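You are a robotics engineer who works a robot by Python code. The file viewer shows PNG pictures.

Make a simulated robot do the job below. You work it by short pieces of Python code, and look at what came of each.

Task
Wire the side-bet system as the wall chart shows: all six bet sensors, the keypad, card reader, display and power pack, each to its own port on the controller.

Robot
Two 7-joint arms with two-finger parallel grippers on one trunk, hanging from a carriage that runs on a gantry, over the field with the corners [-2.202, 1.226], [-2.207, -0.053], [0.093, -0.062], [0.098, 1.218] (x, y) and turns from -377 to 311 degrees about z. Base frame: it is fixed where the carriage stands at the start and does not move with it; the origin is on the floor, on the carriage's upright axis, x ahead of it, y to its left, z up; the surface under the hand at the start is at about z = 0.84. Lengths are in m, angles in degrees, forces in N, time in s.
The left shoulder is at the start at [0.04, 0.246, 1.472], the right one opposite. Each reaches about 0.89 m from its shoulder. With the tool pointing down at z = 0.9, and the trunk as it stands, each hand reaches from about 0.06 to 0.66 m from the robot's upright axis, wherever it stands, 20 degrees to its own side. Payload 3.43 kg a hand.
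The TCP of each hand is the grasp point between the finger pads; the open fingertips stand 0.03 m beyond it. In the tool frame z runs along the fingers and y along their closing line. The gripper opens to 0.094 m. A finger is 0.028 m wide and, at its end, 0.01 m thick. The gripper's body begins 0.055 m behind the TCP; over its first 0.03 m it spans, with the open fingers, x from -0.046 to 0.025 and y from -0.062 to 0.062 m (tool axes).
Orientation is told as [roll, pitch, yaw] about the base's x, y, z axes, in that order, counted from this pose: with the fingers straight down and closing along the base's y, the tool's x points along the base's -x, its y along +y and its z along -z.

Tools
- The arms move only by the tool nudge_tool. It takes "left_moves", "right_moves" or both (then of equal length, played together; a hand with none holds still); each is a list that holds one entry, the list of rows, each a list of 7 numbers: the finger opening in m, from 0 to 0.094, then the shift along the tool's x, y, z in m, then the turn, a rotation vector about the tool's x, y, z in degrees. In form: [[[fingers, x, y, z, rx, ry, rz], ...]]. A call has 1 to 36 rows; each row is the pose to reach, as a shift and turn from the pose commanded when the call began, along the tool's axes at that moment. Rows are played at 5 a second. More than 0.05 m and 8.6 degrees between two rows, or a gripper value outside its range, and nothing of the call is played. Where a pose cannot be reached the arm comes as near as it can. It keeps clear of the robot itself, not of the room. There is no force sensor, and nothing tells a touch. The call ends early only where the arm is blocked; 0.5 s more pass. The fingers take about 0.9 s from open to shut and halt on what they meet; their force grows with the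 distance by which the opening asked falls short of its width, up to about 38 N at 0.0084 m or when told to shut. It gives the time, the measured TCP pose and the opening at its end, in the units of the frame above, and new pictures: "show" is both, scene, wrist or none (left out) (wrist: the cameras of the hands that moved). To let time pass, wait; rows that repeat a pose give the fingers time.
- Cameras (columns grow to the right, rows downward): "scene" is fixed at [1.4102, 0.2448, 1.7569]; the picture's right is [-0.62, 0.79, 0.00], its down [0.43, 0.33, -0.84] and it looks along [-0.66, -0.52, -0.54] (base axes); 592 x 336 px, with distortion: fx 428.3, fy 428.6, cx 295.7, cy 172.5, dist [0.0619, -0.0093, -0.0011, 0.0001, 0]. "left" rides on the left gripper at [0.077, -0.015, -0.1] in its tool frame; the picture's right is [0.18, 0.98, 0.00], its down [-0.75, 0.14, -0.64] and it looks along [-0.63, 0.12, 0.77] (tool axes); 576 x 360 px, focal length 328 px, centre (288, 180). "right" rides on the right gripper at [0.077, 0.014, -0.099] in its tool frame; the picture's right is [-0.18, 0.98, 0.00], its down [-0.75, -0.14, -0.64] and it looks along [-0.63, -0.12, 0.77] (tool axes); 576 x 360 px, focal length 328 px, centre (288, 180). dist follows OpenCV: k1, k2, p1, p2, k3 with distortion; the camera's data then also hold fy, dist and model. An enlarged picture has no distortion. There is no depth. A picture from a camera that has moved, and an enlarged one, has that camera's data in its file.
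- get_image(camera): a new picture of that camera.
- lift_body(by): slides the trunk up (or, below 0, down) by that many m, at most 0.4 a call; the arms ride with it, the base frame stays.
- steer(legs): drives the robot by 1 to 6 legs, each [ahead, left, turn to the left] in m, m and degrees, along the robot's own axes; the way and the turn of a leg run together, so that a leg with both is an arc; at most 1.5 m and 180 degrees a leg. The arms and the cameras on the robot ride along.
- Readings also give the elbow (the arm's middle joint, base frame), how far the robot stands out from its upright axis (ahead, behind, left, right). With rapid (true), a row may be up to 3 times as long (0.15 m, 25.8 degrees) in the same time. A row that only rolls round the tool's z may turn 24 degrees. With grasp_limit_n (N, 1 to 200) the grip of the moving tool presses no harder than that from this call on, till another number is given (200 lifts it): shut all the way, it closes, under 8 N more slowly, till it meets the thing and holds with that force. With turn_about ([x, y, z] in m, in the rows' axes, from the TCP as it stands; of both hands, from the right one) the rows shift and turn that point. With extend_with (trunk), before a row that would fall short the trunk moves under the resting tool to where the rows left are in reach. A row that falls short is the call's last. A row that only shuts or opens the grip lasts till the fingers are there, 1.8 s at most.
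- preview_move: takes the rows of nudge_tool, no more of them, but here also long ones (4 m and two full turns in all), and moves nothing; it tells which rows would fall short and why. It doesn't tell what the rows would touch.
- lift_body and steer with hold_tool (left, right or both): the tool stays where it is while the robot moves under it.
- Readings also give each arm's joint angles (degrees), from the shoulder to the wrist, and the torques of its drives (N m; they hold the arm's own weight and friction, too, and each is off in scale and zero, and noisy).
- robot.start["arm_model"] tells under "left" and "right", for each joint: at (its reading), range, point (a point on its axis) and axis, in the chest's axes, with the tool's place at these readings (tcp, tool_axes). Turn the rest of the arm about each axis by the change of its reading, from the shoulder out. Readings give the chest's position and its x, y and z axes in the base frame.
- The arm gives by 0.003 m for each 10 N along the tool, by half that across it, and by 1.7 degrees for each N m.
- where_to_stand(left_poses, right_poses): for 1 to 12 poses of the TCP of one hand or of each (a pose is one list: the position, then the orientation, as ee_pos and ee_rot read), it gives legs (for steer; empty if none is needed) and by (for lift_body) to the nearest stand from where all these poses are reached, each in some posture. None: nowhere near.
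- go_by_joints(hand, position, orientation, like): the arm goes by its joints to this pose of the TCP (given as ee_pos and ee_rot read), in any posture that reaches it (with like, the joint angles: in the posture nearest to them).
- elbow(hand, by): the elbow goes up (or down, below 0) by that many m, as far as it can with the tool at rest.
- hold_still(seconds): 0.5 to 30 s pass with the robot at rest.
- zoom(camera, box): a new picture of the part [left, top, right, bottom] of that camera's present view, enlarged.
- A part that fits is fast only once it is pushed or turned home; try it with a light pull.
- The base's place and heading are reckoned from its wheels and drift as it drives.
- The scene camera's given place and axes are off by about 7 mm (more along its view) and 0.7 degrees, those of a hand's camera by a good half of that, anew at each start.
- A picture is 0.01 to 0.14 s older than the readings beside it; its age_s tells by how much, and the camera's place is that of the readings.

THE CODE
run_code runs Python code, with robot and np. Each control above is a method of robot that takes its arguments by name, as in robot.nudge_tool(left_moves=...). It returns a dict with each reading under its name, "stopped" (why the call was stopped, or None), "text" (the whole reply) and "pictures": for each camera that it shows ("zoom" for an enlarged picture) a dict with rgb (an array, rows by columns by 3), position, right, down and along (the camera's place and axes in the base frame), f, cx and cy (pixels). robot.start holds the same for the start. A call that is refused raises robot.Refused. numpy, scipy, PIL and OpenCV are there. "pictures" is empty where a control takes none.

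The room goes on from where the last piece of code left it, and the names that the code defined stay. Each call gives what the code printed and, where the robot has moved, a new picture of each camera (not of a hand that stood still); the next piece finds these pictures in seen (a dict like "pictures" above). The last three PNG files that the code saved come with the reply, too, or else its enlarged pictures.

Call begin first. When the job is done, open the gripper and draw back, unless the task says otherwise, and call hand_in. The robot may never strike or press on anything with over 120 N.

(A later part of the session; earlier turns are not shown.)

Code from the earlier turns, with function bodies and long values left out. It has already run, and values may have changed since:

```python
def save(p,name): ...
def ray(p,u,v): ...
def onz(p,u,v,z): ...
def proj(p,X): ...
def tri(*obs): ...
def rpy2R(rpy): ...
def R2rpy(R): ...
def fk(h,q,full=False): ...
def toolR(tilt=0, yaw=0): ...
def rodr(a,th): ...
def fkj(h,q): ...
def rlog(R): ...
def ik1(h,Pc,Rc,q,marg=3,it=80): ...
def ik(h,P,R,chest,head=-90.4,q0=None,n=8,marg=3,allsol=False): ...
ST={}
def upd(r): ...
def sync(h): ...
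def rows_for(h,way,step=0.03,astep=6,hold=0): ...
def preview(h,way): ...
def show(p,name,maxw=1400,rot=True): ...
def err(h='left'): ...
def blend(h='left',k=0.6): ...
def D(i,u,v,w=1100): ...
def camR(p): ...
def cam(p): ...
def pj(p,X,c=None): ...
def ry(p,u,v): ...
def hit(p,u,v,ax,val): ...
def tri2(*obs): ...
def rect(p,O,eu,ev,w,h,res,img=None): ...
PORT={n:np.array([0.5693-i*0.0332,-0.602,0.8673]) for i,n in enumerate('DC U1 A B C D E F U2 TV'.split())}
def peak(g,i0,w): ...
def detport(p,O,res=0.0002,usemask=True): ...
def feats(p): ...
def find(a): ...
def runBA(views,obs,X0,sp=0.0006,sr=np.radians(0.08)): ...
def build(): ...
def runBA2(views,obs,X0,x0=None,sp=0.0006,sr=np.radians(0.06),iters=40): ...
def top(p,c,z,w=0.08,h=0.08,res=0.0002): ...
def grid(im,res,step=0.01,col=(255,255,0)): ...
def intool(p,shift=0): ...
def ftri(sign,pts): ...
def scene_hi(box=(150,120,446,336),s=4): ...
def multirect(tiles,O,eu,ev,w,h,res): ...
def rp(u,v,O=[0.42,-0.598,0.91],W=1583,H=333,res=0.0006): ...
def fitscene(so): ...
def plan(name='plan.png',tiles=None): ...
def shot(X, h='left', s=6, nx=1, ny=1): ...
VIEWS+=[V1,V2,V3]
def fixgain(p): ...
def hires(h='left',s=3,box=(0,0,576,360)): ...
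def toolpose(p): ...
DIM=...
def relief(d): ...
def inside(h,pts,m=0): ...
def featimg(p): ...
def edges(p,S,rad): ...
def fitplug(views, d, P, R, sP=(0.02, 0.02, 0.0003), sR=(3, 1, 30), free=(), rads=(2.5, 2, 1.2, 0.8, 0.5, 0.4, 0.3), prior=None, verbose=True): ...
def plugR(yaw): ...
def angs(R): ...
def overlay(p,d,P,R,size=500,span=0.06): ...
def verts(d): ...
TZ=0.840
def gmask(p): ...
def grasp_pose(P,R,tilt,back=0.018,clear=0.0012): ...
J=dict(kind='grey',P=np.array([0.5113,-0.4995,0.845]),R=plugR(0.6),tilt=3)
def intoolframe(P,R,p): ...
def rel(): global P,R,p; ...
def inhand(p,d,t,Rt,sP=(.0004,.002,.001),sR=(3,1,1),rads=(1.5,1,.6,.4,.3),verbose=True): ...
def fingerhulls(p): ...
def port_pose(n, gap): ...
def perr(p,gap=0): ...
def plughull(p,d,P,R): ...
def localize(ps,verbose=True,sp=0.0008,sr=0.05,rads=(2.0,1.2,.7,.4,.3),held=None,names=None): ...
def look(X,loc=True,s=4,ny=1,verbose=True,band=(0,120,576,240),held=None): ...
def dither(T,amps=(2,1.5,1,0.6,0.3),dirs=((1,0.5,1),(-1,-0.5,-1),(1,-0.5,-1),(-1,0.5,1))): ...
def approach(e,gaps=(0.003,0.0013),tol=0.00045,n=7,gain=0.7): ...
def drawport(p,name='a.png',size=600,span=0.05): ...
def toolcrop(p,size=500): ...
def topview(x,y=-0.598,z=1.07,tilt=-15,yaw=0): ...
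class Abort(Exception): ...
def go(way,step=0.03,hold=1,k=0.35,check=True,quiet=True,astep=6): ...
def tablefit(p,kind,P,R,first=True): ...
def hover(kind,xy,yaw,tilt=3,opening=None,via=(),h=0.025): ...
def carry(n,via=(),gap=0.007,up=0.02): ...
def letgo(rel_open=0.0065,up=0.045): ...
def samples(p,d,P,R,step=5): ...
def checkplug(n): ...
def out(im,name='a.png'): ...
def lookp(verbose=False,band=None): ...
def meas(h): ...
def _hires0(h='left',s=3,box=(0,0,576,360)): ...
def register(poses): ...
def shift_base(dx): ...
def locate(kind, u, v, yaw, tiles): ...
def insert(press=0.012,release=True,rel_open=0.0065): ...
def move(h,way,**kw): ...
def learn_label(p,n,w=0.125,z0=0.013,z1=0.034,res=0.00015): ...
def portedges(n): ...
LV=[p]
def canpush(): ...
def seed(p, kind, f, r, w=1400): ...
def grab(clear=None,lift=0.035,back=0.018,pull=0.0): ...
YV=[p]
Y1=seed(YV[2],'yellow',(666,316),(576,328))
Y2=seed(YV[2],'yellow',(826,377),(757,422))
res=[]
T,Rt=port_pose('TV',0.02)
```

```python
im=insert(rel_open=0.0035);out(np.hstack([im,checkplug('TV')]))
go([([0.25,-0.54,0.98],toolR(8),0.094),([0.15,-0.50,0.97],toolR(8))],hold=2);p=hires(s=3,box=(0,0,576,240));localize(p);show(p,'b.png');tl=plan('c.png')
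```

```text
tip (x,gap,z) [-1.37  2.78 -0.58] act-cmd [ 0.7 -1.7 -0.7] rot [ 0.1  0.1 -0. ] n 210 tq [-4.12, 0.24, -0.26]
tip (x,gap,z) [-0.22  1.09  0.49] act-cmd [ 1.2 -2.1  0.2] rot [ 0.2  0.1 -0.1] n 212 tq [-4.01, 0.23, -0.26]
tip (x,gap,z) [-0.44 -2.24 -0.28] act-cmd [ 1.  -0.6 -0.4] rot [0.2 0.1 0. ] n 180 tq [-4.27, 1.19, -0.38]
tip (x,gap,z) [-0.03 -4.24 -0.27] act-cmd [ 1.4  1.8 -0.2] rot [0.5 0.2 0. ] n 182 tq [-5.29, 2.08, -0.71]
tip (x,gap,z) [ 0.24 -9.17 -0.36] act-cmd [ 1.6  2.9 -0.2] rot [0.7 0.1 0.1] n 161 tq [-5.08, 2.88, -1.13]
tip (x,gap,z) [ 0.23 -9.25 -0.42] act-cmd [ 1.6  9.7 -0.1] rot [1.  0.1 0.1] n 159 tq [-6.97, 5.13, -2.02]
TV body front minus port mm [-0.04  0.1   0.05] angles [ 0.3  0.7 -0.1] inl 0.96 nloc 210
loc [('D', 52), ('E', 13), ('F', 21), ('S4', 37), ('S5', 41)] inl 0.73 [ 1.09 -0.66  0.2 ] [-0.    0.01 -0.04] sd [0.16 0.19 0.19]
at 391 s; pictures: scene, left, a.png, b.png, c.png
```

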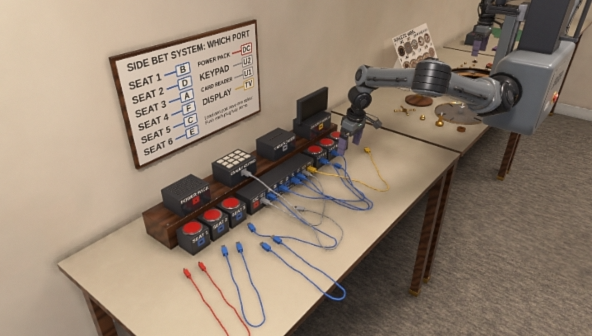

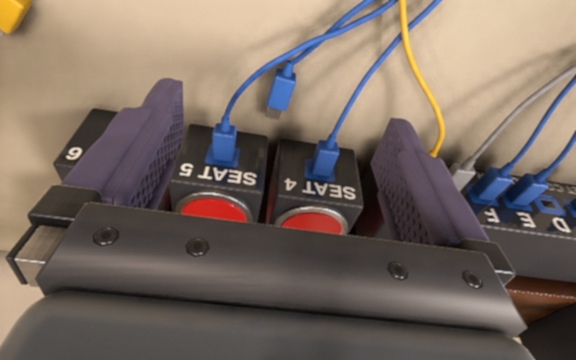

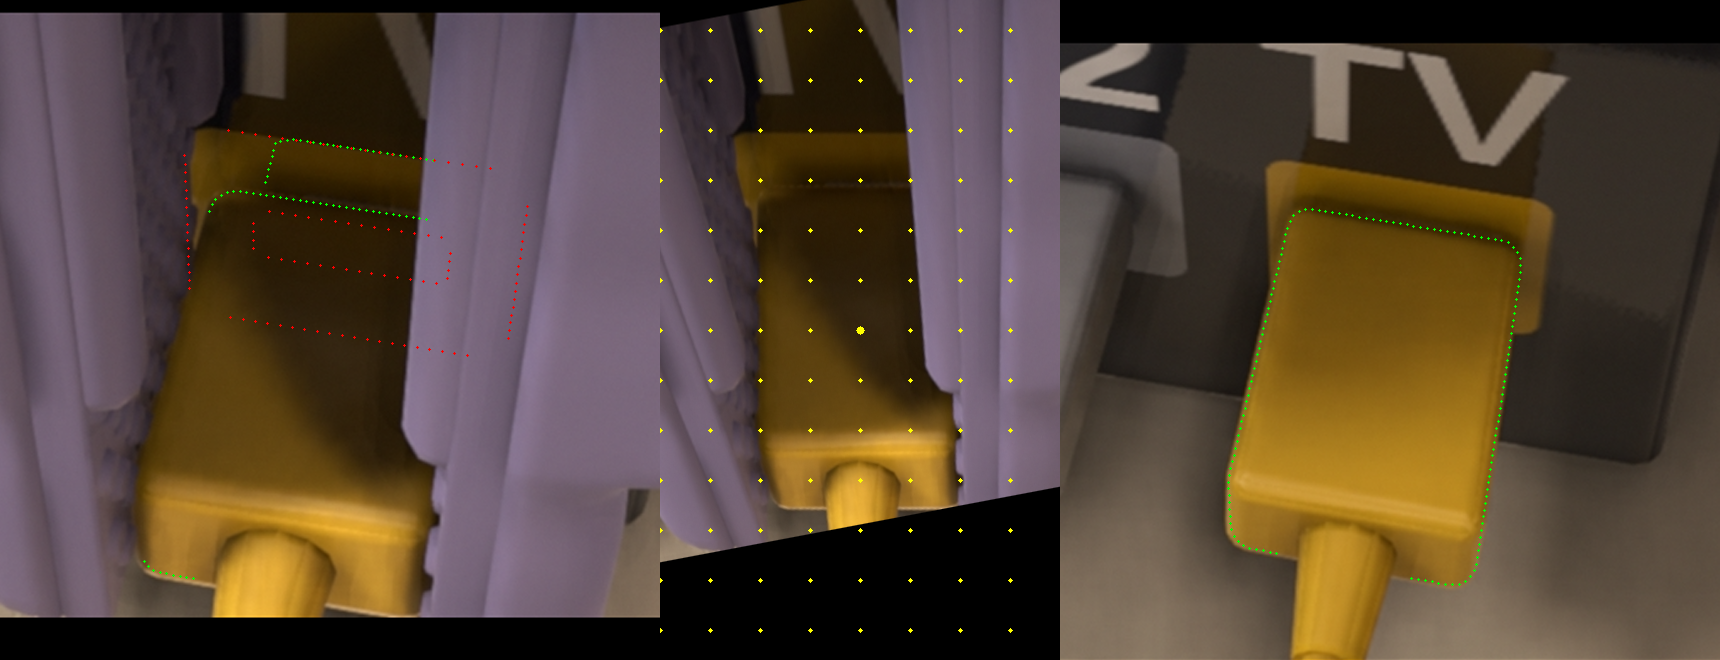

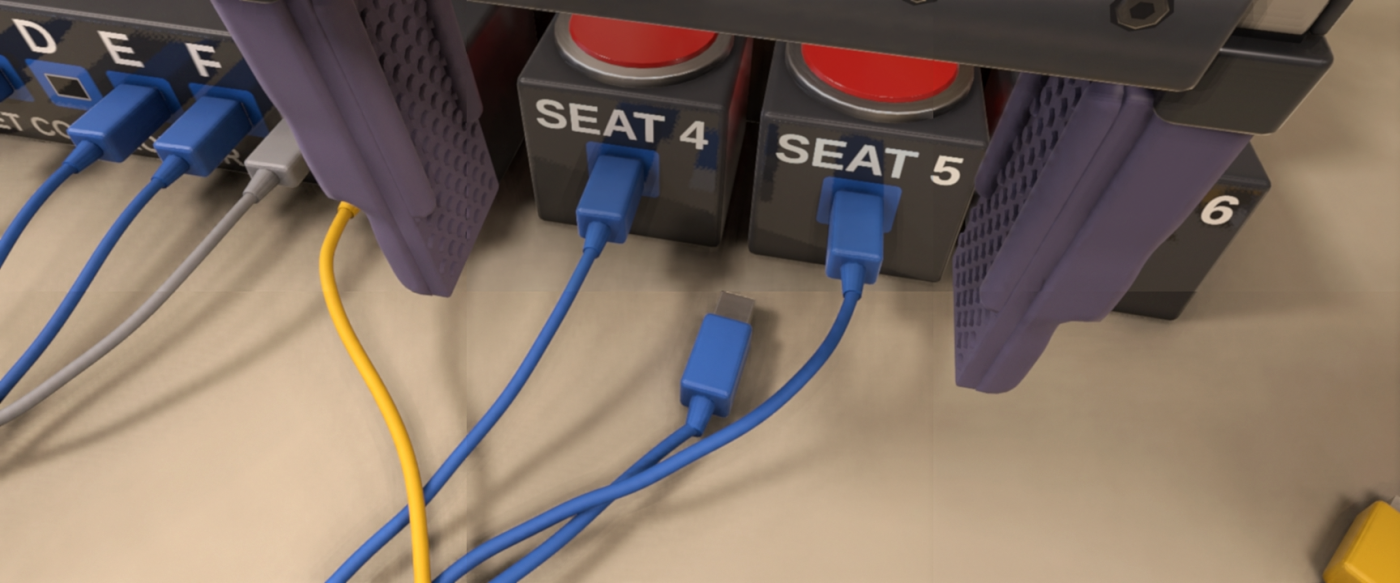

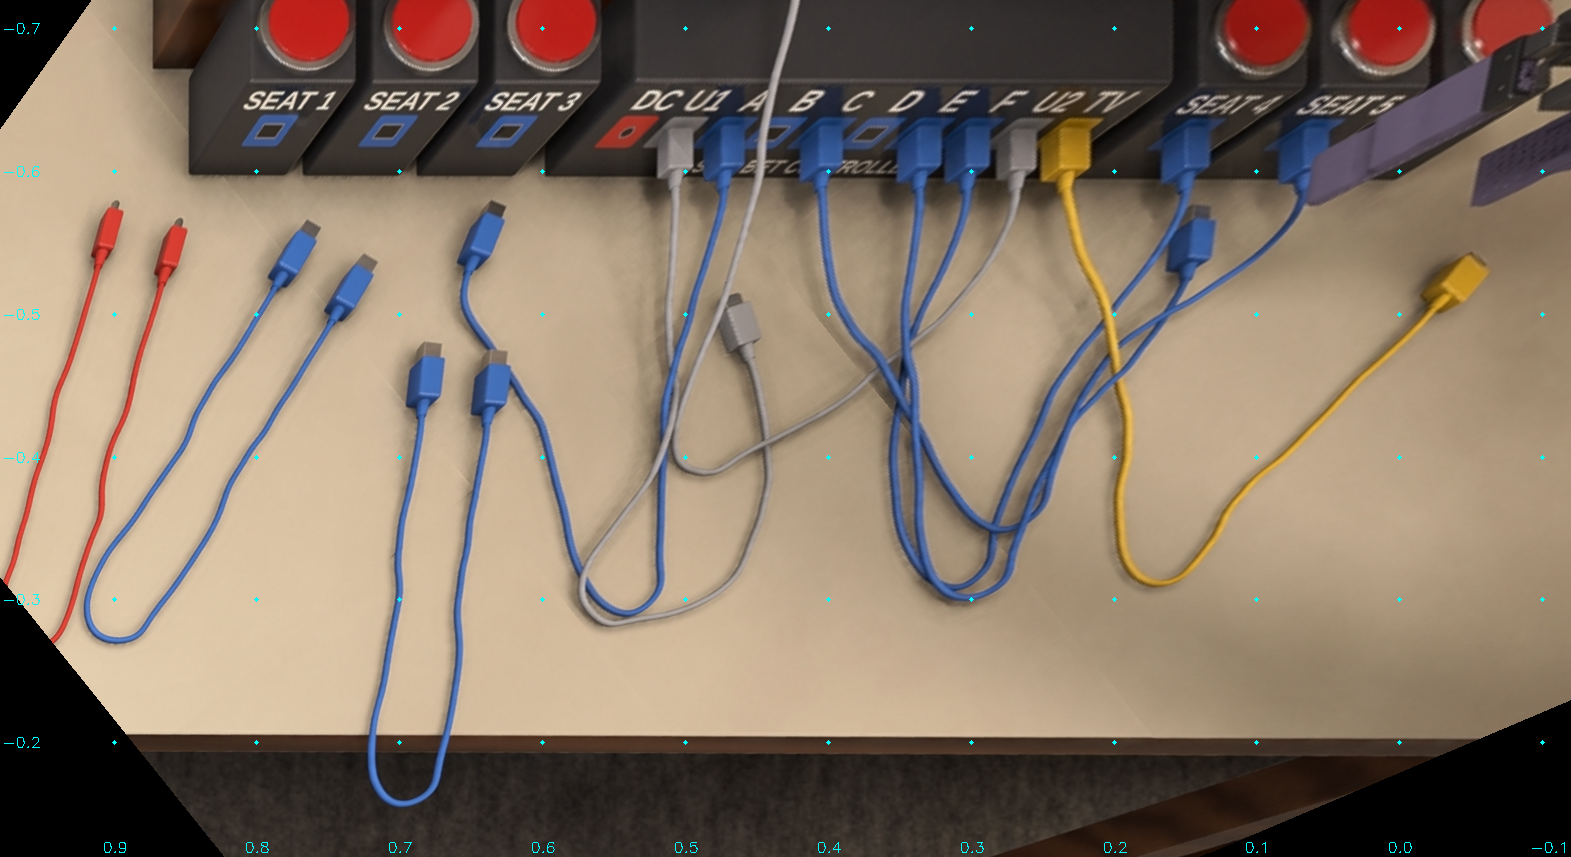

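```python
B1=seed(p,'blue',(729,318),(706,378));Rb=plugR(B1[1])
def inplug(X,B): R_=plugR(B[1]);return (R_.T@(np.array(X)-[*B[0],TZ])*1000).round(0)
def planpt(u,v,z):
    X=np.array([0.43-(u-1571/2)*0.0007,-0.42+(v-857/2)*0.0007,0.845]);return hit(tl[0],*pj(tl[0],X),2,z)
def cable3d(p,pts,planpts,w=1400):
    # heights at which the wrist rays meet the curve seen in the plan picture
    pp=np.array(planpts,float);s=np.linspace(0,len(pp)-1,200);cu=np.c_[np.interp(s,range(len(pp)),pp[:,0]),np.interp(s,range(len(pp)),pp[:,1])]
    Xs=np.c_[0.43-(cu[:,0]-1571/2)*0.0007,-0.42+(cu[:,1]-857/2)*0.0007,np.full(len(cu),0.845)];uv=pj(tl[0],Xs);o=[]
    for q in pts:
        c=[tri2(D(p,*q,w),(tl[0],*a)) for a in uv];o.append(min(c,key=lambda a:a[1][0])[0])
    return o
for X in cable3d(p,[(852,290),(845,320),(825,358),(790,393),(750,420),(700,447),(650,474)],[(1303,185),(1300,205),(1285,233),(1250,262),(1210,288),(1165,315),(1125,340)]):print('S5 lead',X.round(3),inplug(X,B1))
for X in cable3d(p,[(592,252),(565,305),(525,370),(480,435)],[(1186,180),(1183,205),(1165,245),(1135,287),(1105,325),(1075,360)]):print('S4 lead',X.round(3),inplug(X,B1))
```

```text
fit P [ 0.1468 -0.5597  0.8468] ang(pitch,roll,yaw) [-1.3 -0.8 -6.8] inl 0.78 n 133 sd [0.08 0.32 0.42] [0.75 0.46 0.22] {}
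S5 lead [ 0.111 -0.561  0.874] [35.  6. 34.]
S5 lead [ 0.113 -0.55   0.874] [35. -5. 34.]
S5 lead [ 0.117 -0.538  0.872] [ 32. -18.  32.]
S5 lead [ 0.126 -0.527  0.869] [ 25. -30.  29.]
S5 lead [ 0.136 -0.518  0.867] [ 16. -40.  27.]
S5 lead [ 0.148 -0.51   0.863] [  5. -49.  23.]
S5 lead [ 0.16  -0.502  0.859] [ -6. -59.  19.]
S4 lead [ 0.191 -0.56   0.875] [-44.  -5.  35.]
S4 lead [ 0.194 -0.541  0.872] [-45. -24.  32.]
S4 lead [ 0.2   -0.521  0.866] [-48. -45.  26.]
S4 lead [ 0.207 -0.503  0.859] [-53. -63.  19.]
at 391 s; pictures: none, as the robot has not moved
```

```python
out(hover('blue',B1[0],B1[1],tilt=3,opening=0.023,h=0.045))
if J['q']>0.6:
    out(grab(lift=0.05,back=0.0168))
    J['port']='S6';T,Rt=port_pose('S6',0.02)
    go([([0.10,-0.535,0.925],Rt,None,0.008),([0.05,-0.535,0.922],Rt,None,0.008)]);print(ST['left_joint torques'])
    out(carry('S6',up=0.008),'b.png');print(canpush());tl=plan('c.png')
```

```text
plug [ 0.1468 -0.5597  0.8461] [-0.7  0.8 -7. ] q 0.80 in tool [-13.6  -0.5  71.1]
plug [ 0.147  -0.559   0.8462] [-1.   1.2 -6.9] q 0.90 in tool [-15.2  -2.   44.1]
plug [ 0.1465 -0.5574  0.847 ] [-1.3 -0.1 -6.9] q 0.95 in tool [-15.4  -1.2  42.7]
plug [ 0.146  -0.5589  0.8468] [-1.2 -0.8 -5.8] q 0.90 in tool [-16.1   0.3  43.6]
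plug [ 0.1453 -0.5588  0.8467] [-0.8  0.3 -5.4] q 0.90 in tool [-17.1  -1.5  27.4]
opening 0.0149
in hand [-18.81   0.29  27.39] was [-17.07   0.    27.38] pitch change 0.8 dtilt -0.09
[15.33, 4.91, 8.82, -2.24, 0.4, -0.17, 0.19]
tip (x,gap,z) [0.47 7.53 1.44] act-cmd [0.8 0.4 1.2] rot [ 0.   0.  -0.1] n 77 tq [-1.84, 0.35, -0.35]
True
at 405 s; pictures: scene, left, a.png, b.png, c.png
```

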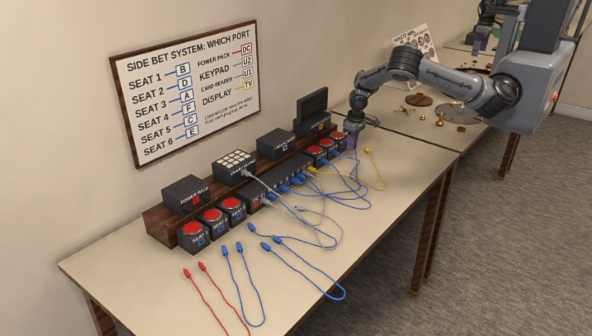

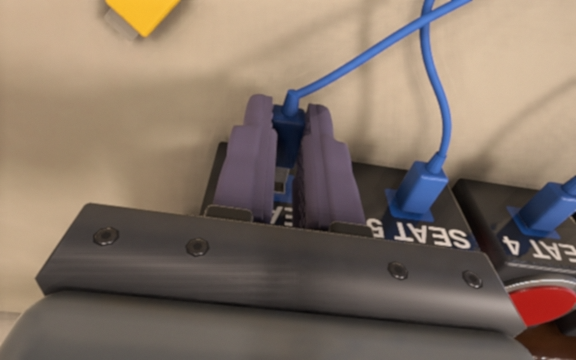

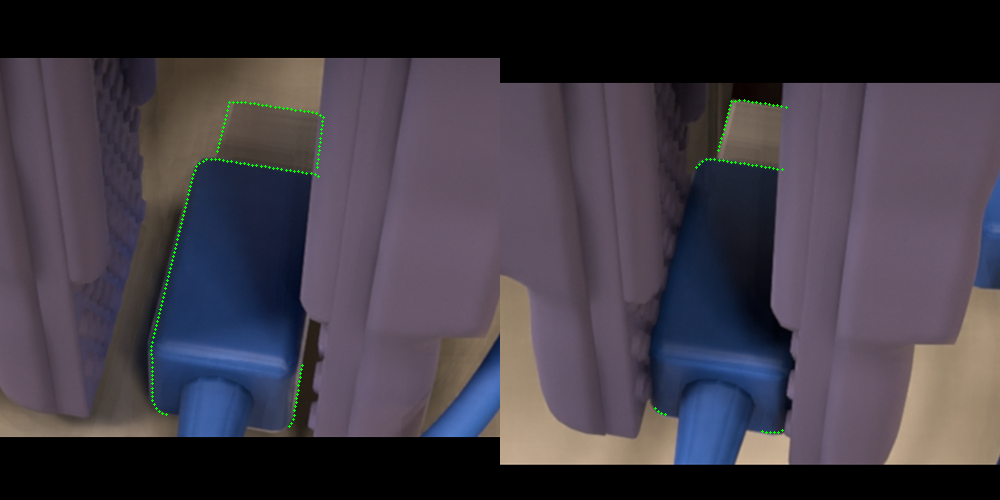

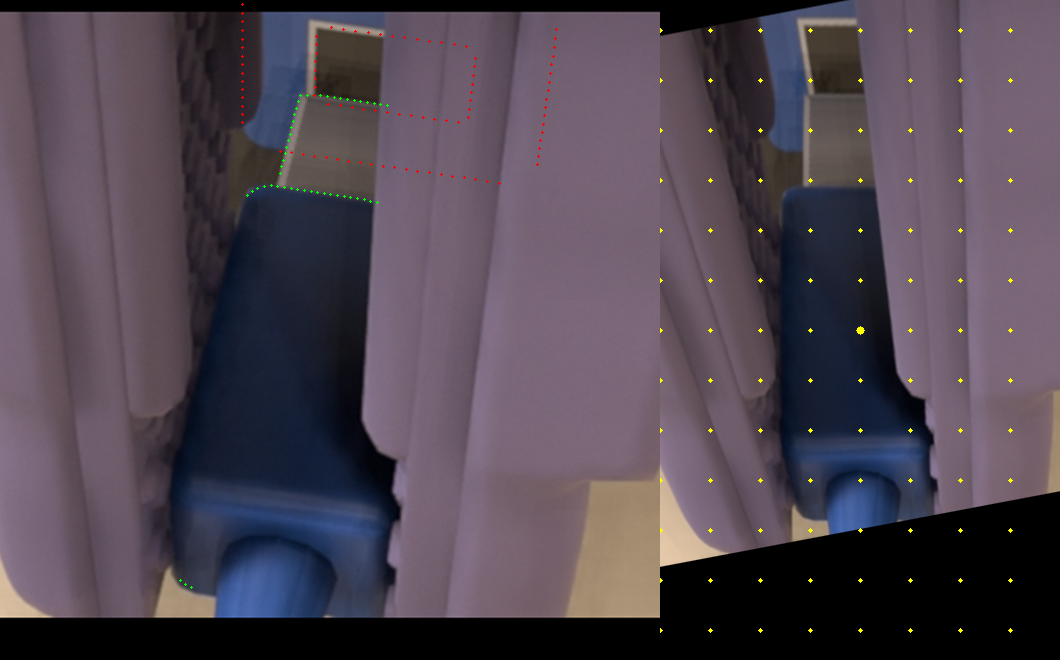

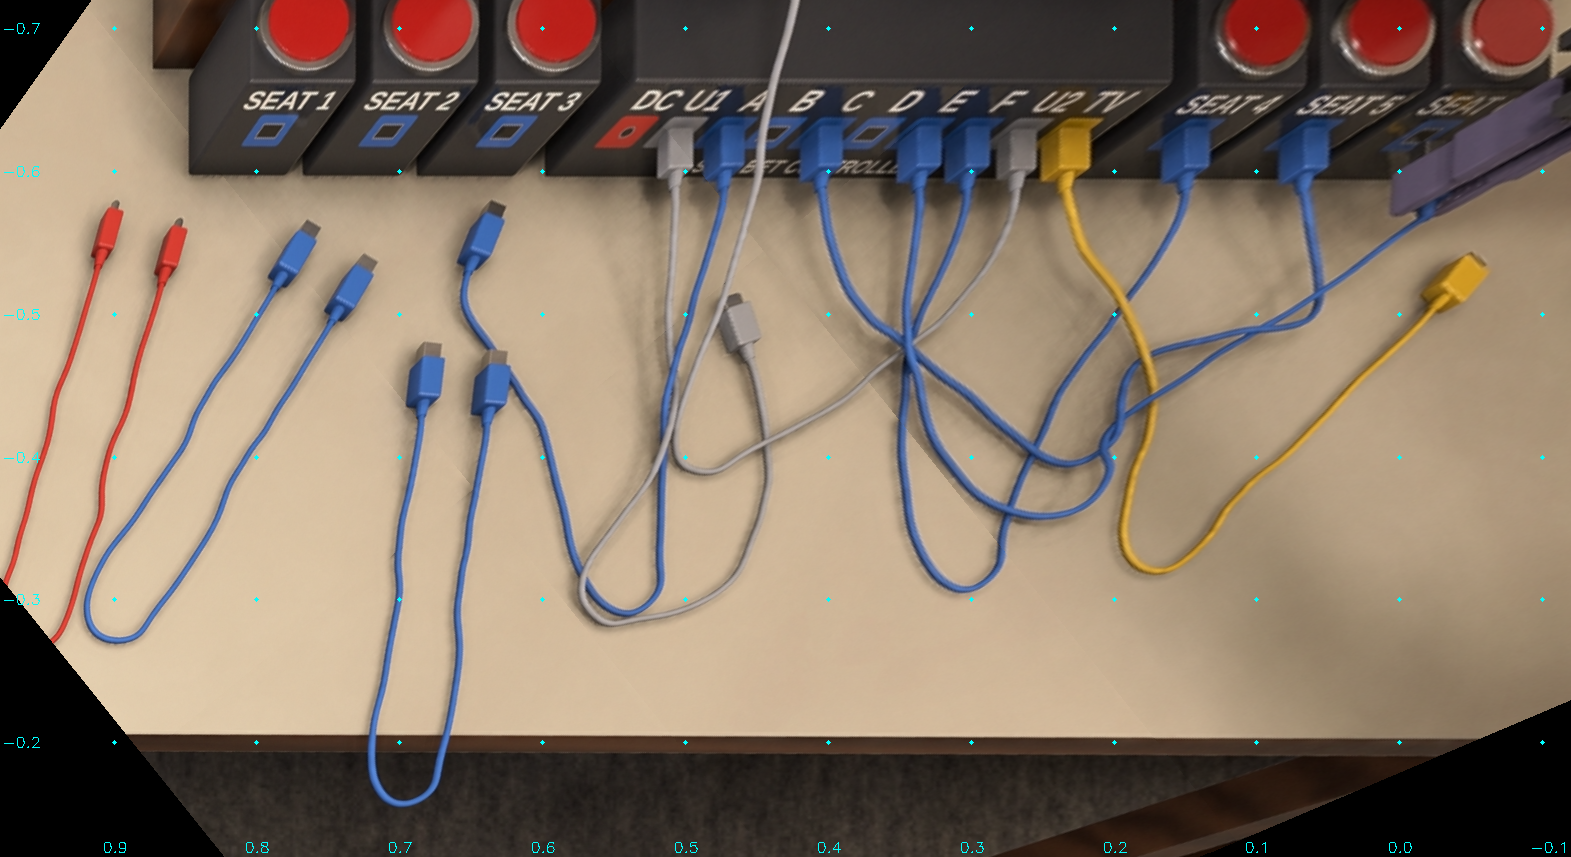

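```python
ims=[learn_label(v,n,w=0.07,z0=0.012,z1=0.031) for v,n in((LV[1],'S5'),(YV[2],'S6'),(VIEWS[4],'S1'),(VIEWS[4],'S2'),(VIEWS[14],'S3'))];out(np.vstack(ims),'b.png')
J['p'],J['e']=lookp(True)
im=insert();out(np.hstack([im,checkplug('S6')]))
go([([0.05,-0.52,0.99],toolR(12),0.094)],hold=2);p=hires(s=3,box=(0,0,576,240));localize(p);show(p,'c.png')
```

```text
S5 201
S6 201
S1 192
S2 198
S3 198
loc [('S4', 20), ('S5', 90), ('S6', 43)] inl 0.89 [ 0.92 -0.16 -0.15] [ 0.    0.02 -0.  ] sd [0.14 0.17 0.16]
tool [ 0.0308 -0.5563  0.9026] vs cmd mm [0.9 0.3 1.1] [ 0.02  0.02 -0.08]
tip (x,gap,z) [0.5  7.51 1.37] act-cmd [0.9 0.3 1.1] rot [ 0.   0.  -0.1] n 153 tq [-1.84, 0.35, -0.35]
tip (x,gap,z) [-0.26  2.06 -0.52] act-cmd [ 0.7 -0.6  0.6] rot [-0.   0.  -0.1] n 187 tq [-2.45, 0.44, -0.36]
tip (x,gap,z) [ 0.14 -3.23 -1.29] act-cmd [ 1.   0.1 -0.3] rot [ 0.2  0.  -0. ] n 224 tq [-3.44, 0.7, -0.68]
tip (x,gap,z) [ 0.49 -7.09 -1.29] act-cmd [ 1.3  0.7 -0.3] rot [ 0.2  0.1 -0.1] n 267 tq [-4.08, 0.9, -1.13]
tip (x,gap,z) [  0.52 -13.53  -1.54] act-cmd [ 1.3  3.6 -0.3] rot [ 0.6 -0.1 -0. ] n 252 tq [-6.16, 2.25, -1.96]
tip (x,gap,z) [  0.46 -13.52  -1.51] act-cmd [ 1.4 10.2  0.1] rot [ 1.3  0.1 -0.1] n 260 tq [-9.74, 3.88, -4.2]
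S6 body front minus port mm [ 0.38 -0.65  0.02] angles [ 0.1  0.9 -0.4] inl 0.82 nloc 546
loc [('S4', 19), ('S5', 186), ('S6', 225), ('TV', 22), ('U2', 14)] inl 0.96 [-0.66 -0.46  0.36] [-0.01  0.01 -0.06] sd [0.14 0.17 0.16]
at 418 s; pictures: scene, left, b.png, a.png, c.png
```

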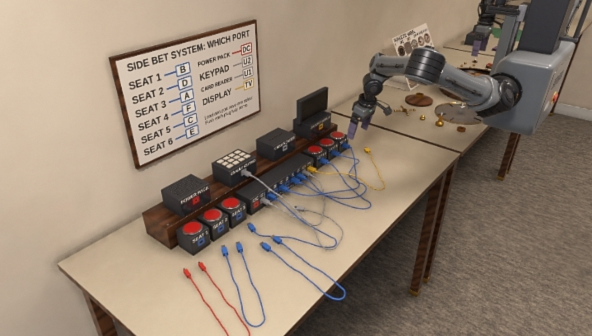

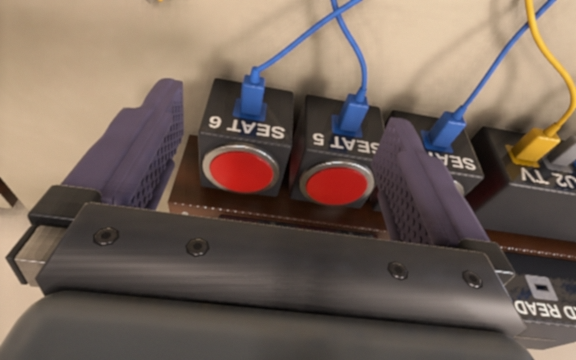

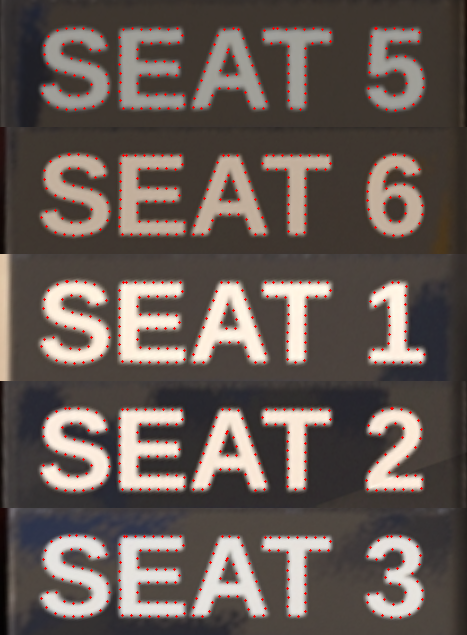

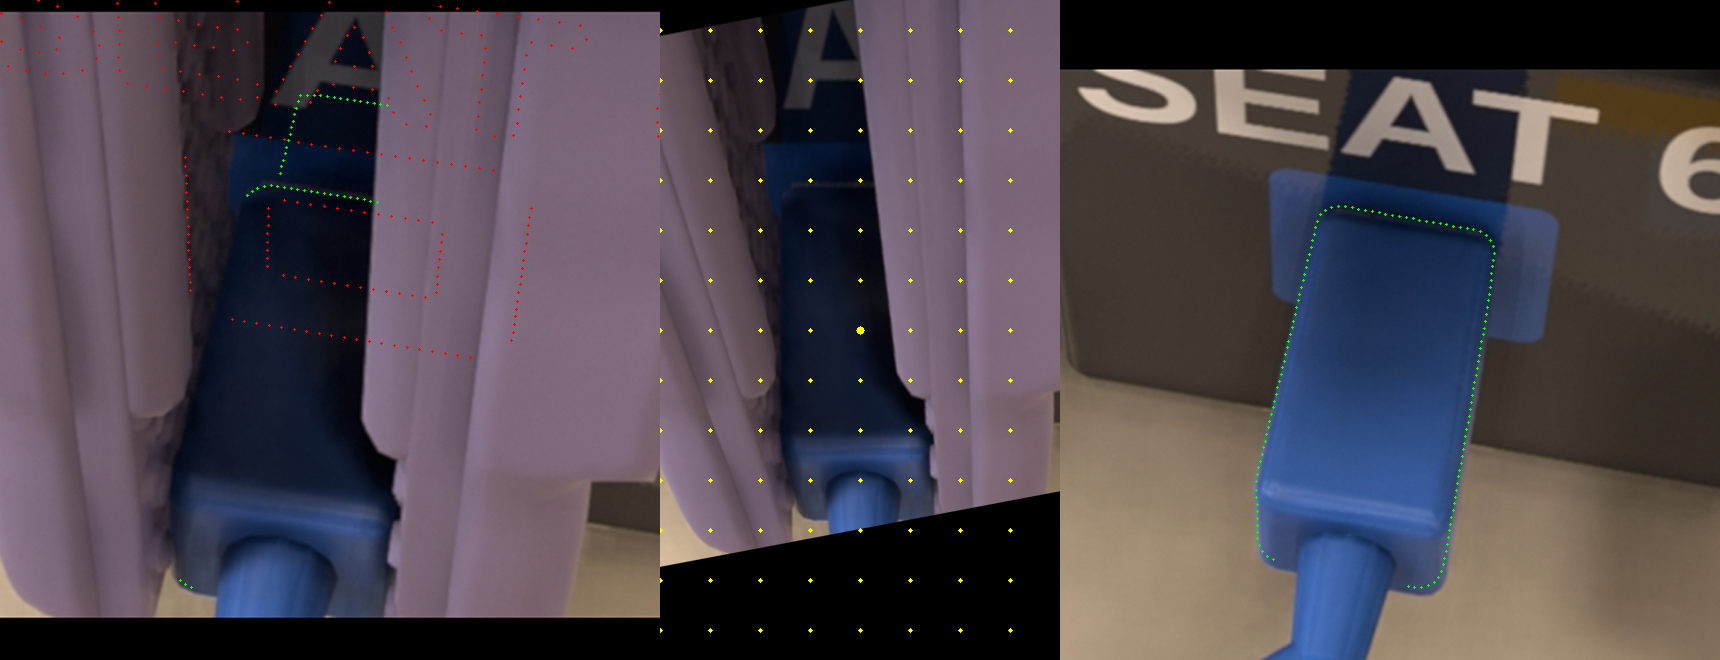

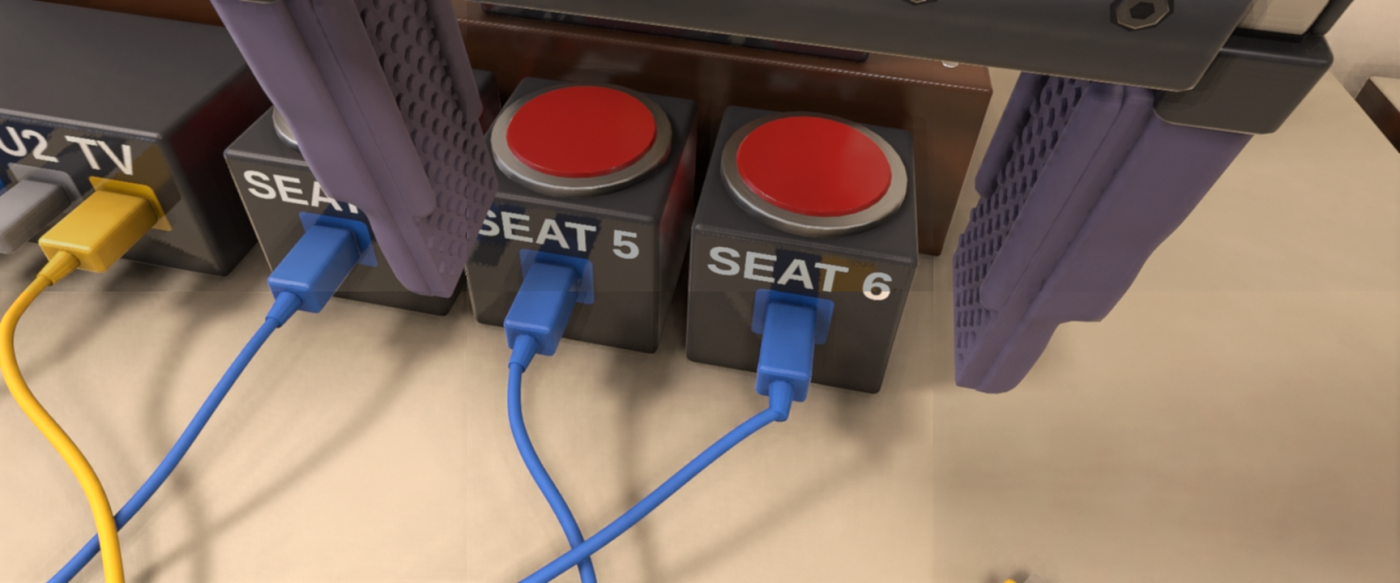

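```python
print('screen corner',tri2(D(LV[2],552,101,1400),D(LV[3],634,104,1400)))
Rt=toolR(11);T=PORT['DP']-Rt@np.array([-0.018,0,0.029]);preview('left',[(T+[0,0.06,0.02],Rt),(T+[0,-0.02,0],Rt)])
tl=scene_hi();xy,yaw=locate('yellow',1457,280,-35,tl)
out(hover('yellow',xy,yaw,tilt=11,opening=0.033,h=0.03));print(ST['left_joint angles'])
z=robot.zoom(camera='scene',box=[280,75,350,145]);save(z['pictures']['zoom'],'b.png')
```

```text
screen corner (array([ 0.18284756, -0.7141481 ,  0.99491965]), [0.05, 0.05])
every row is in reach
located [-0.0466 -0.5345  0.8459] -> [-0.0471 -0.5306  0.8459] -45.2 0.19
plug [-0.0472 -0.5302  0.846 ] [  0.4  -0.4 -40.7] q 1.00 in tool [-12.6  -0.3  60.4]
[-50.1, 133.6, 31.6, 117.1, -43.7, 8.9, 107.6]
at 421 s; pictures: scene, left, a.png, b.png
```

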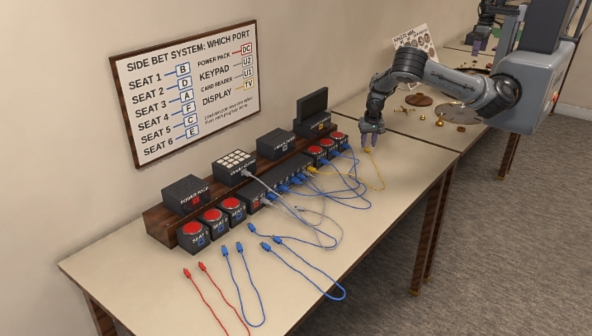

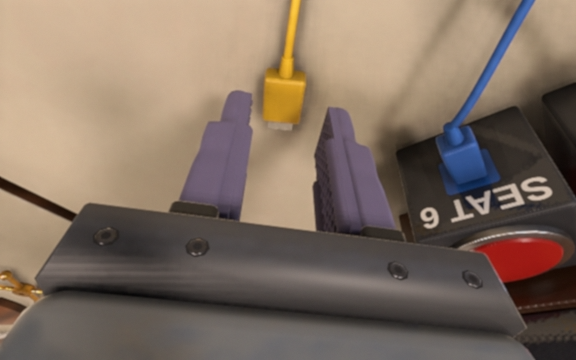

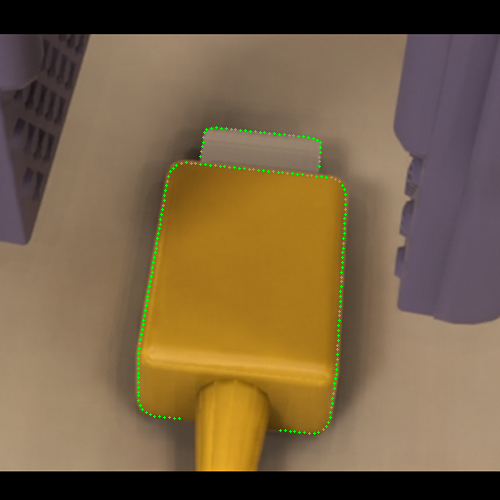

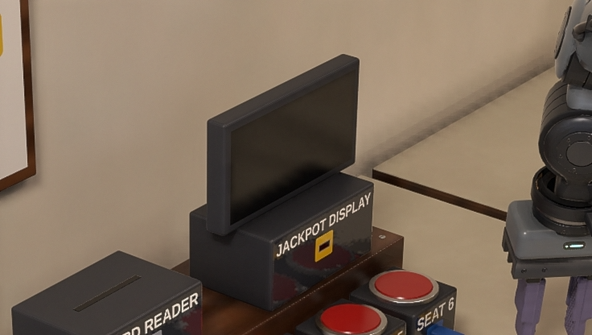

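```python
out(grab(lift=0.06,clear=0.0012))
J['port']='DP';T,Rt=port_pose('DP',0.02)
go([([0.0,-0.51,0.985],toolR(11,-20),None,0.015),([0.08,-0.55,0.995],Rt,None,0.015)]);print(ST['left_joint torques'])
out(carry('DP',up=0.004),'b.png');print(canpush())
z=robot.zoom(camera='scene',box=[280,70,400,200]);save(z['pictures']['zoom'],'c.png')
```

```text
plug [-0.0464 -0.53    0.8452] [  0.4   0.5 -40.5] q 0.94 in tool [-14.4   0.3  47. ]
plug [-0.0467 -0.5303  0.8453] [  0.4   0.5 -40.5] q 0.98 in tool [-19.5   0.   32.9]
opening 0.0201
in hand [-19.67   0.27  32.85] was [-19.54   0.    32.9 ] pitch change 0.4 dtilt 0.06
[12.75, 7.84, 9.75, -2.44, 0.56, -0.47, 0.15]
tip (x,gap,z) [-0.36  6.74  0.79] act-cmd [-0.3 -0.2  0.9] rot [-0.1 -0.1  0. ] n 241 tq [-3.71, 0.59, -0.44]
True
at 432 s; pictures: scene, left, a.png, b.png, c.png
```

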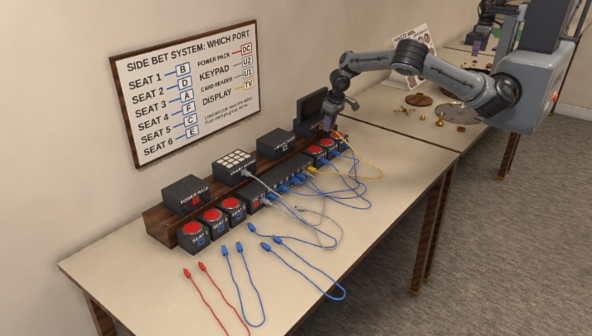

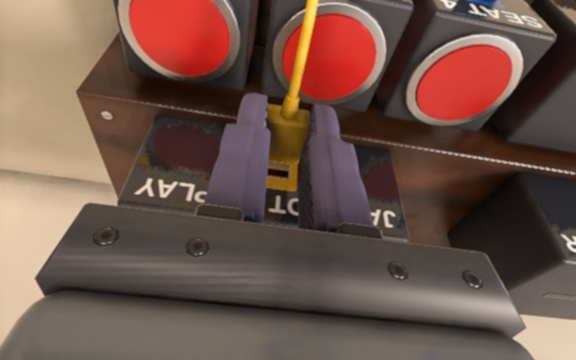

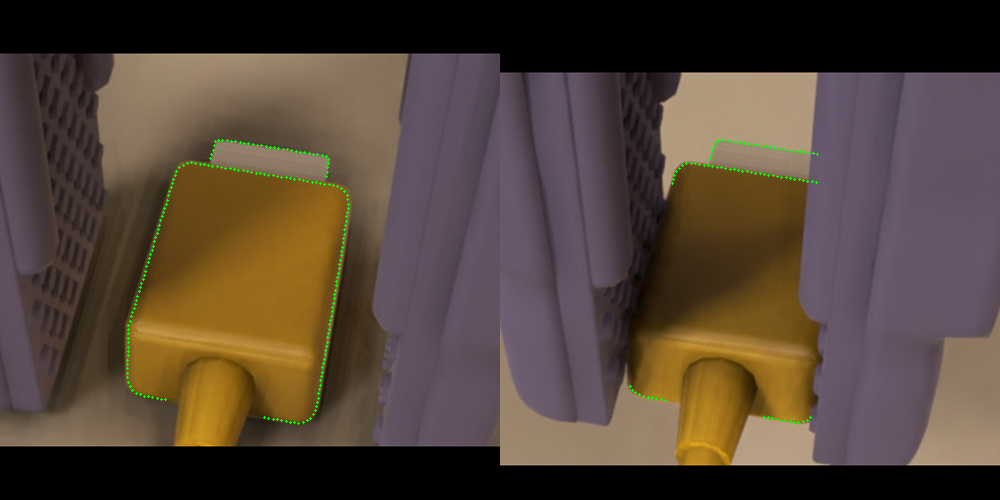

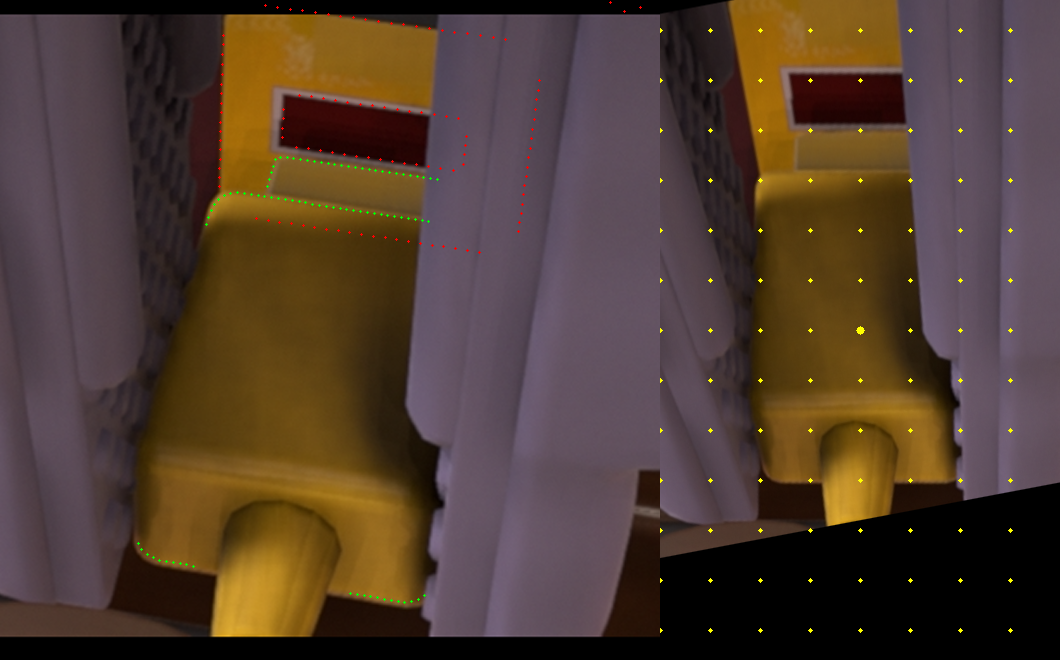

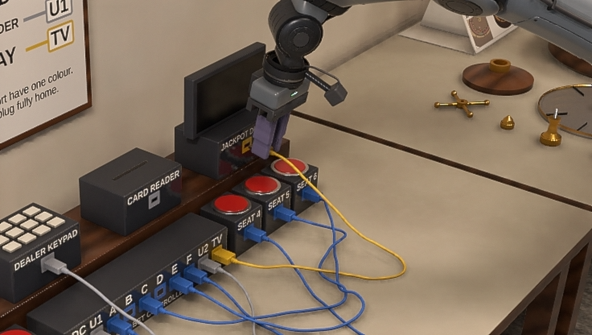

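```python
im=insert();out(np.hstack([im,checkplug('DP')]))
go([([0.10,-0.58,1.05],toolR(15),0.094),([0.14,-0.48,1.05],toolR(15))])
shift_base(0.22)
p=register([([0.44,-0.47,1.02],toolR(14))]);show(p,'b.png');tl=plan('c.png')
```

```text
tip (x,gap,z) [-0.6   3.12  0.73] act-cmd [-1.   0.   1.5] rot [-0.1 -0.1  0.1] n 204 tq [-3.64, 0.6, -0.46]
tip (x,gap,z) [0.48 1.99 0.61] act-cmd [-0.2  0.5  1.7] rot [-0.1 -0.   0. ] n 217 tq [-4.05, 0.55, -0.41]
tip (x,gap,z) [ 0.76 -1.59 -0.1 ] act-cmd [0.2 2.  1.3] rot [ 0.  -0.1  0.1] n 215 tq [-4.68, 0.99, -0.66]
tip (x,gap,z) [ 0.35 -4.17 -0.12] act-cmd [-0.3  3.8  1.4] rot [ 0.2 -0.1  0.2] n 211 tq [-5.19, 1.94, -1.4]
tip (x,gap,z) [ 0.36 -9.11 -0.15] act-cmd [-0.2  4.8  1.6] rot [ 0.6 -0.1  0.1] n 219 tq [-6.67, 2.8, -1.77]
tip (x,gap,z) [ 0.37 -9.15 -0.3 ] act-cmd [-0.1 11.4  1.8] rot [1.3 0.1 0.1] n 215 tq [-9.95, 5.6, -4.45]
DP body front minus port mm [0.12 0.36 0.09] angles [-0.9 -1.4 -1.7] inl 0.56 nloc 547
None [-0.0876, -0.0495, -89.8] [-0.0855, -0.0521, 1.1828]
loc [('A', 28), ('B', 94), ('C', 34), ('D', 90), ('E', 26), ('S2', 252), ('S3', 241), ('S4', 6), ('TV', 24), ('U1', 29), ('U2', 16)] inl 0.82 [ 1.34 -0.87 -0.24] [ 0.01 -0.04 -0.05] sd [0.07 0.2  0.21]
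yaw [-0.05] shift [ 1.3 -0.9 -0.2]
at 449 s; pictures: scene, right, left, a.png, b.png, c.png
```

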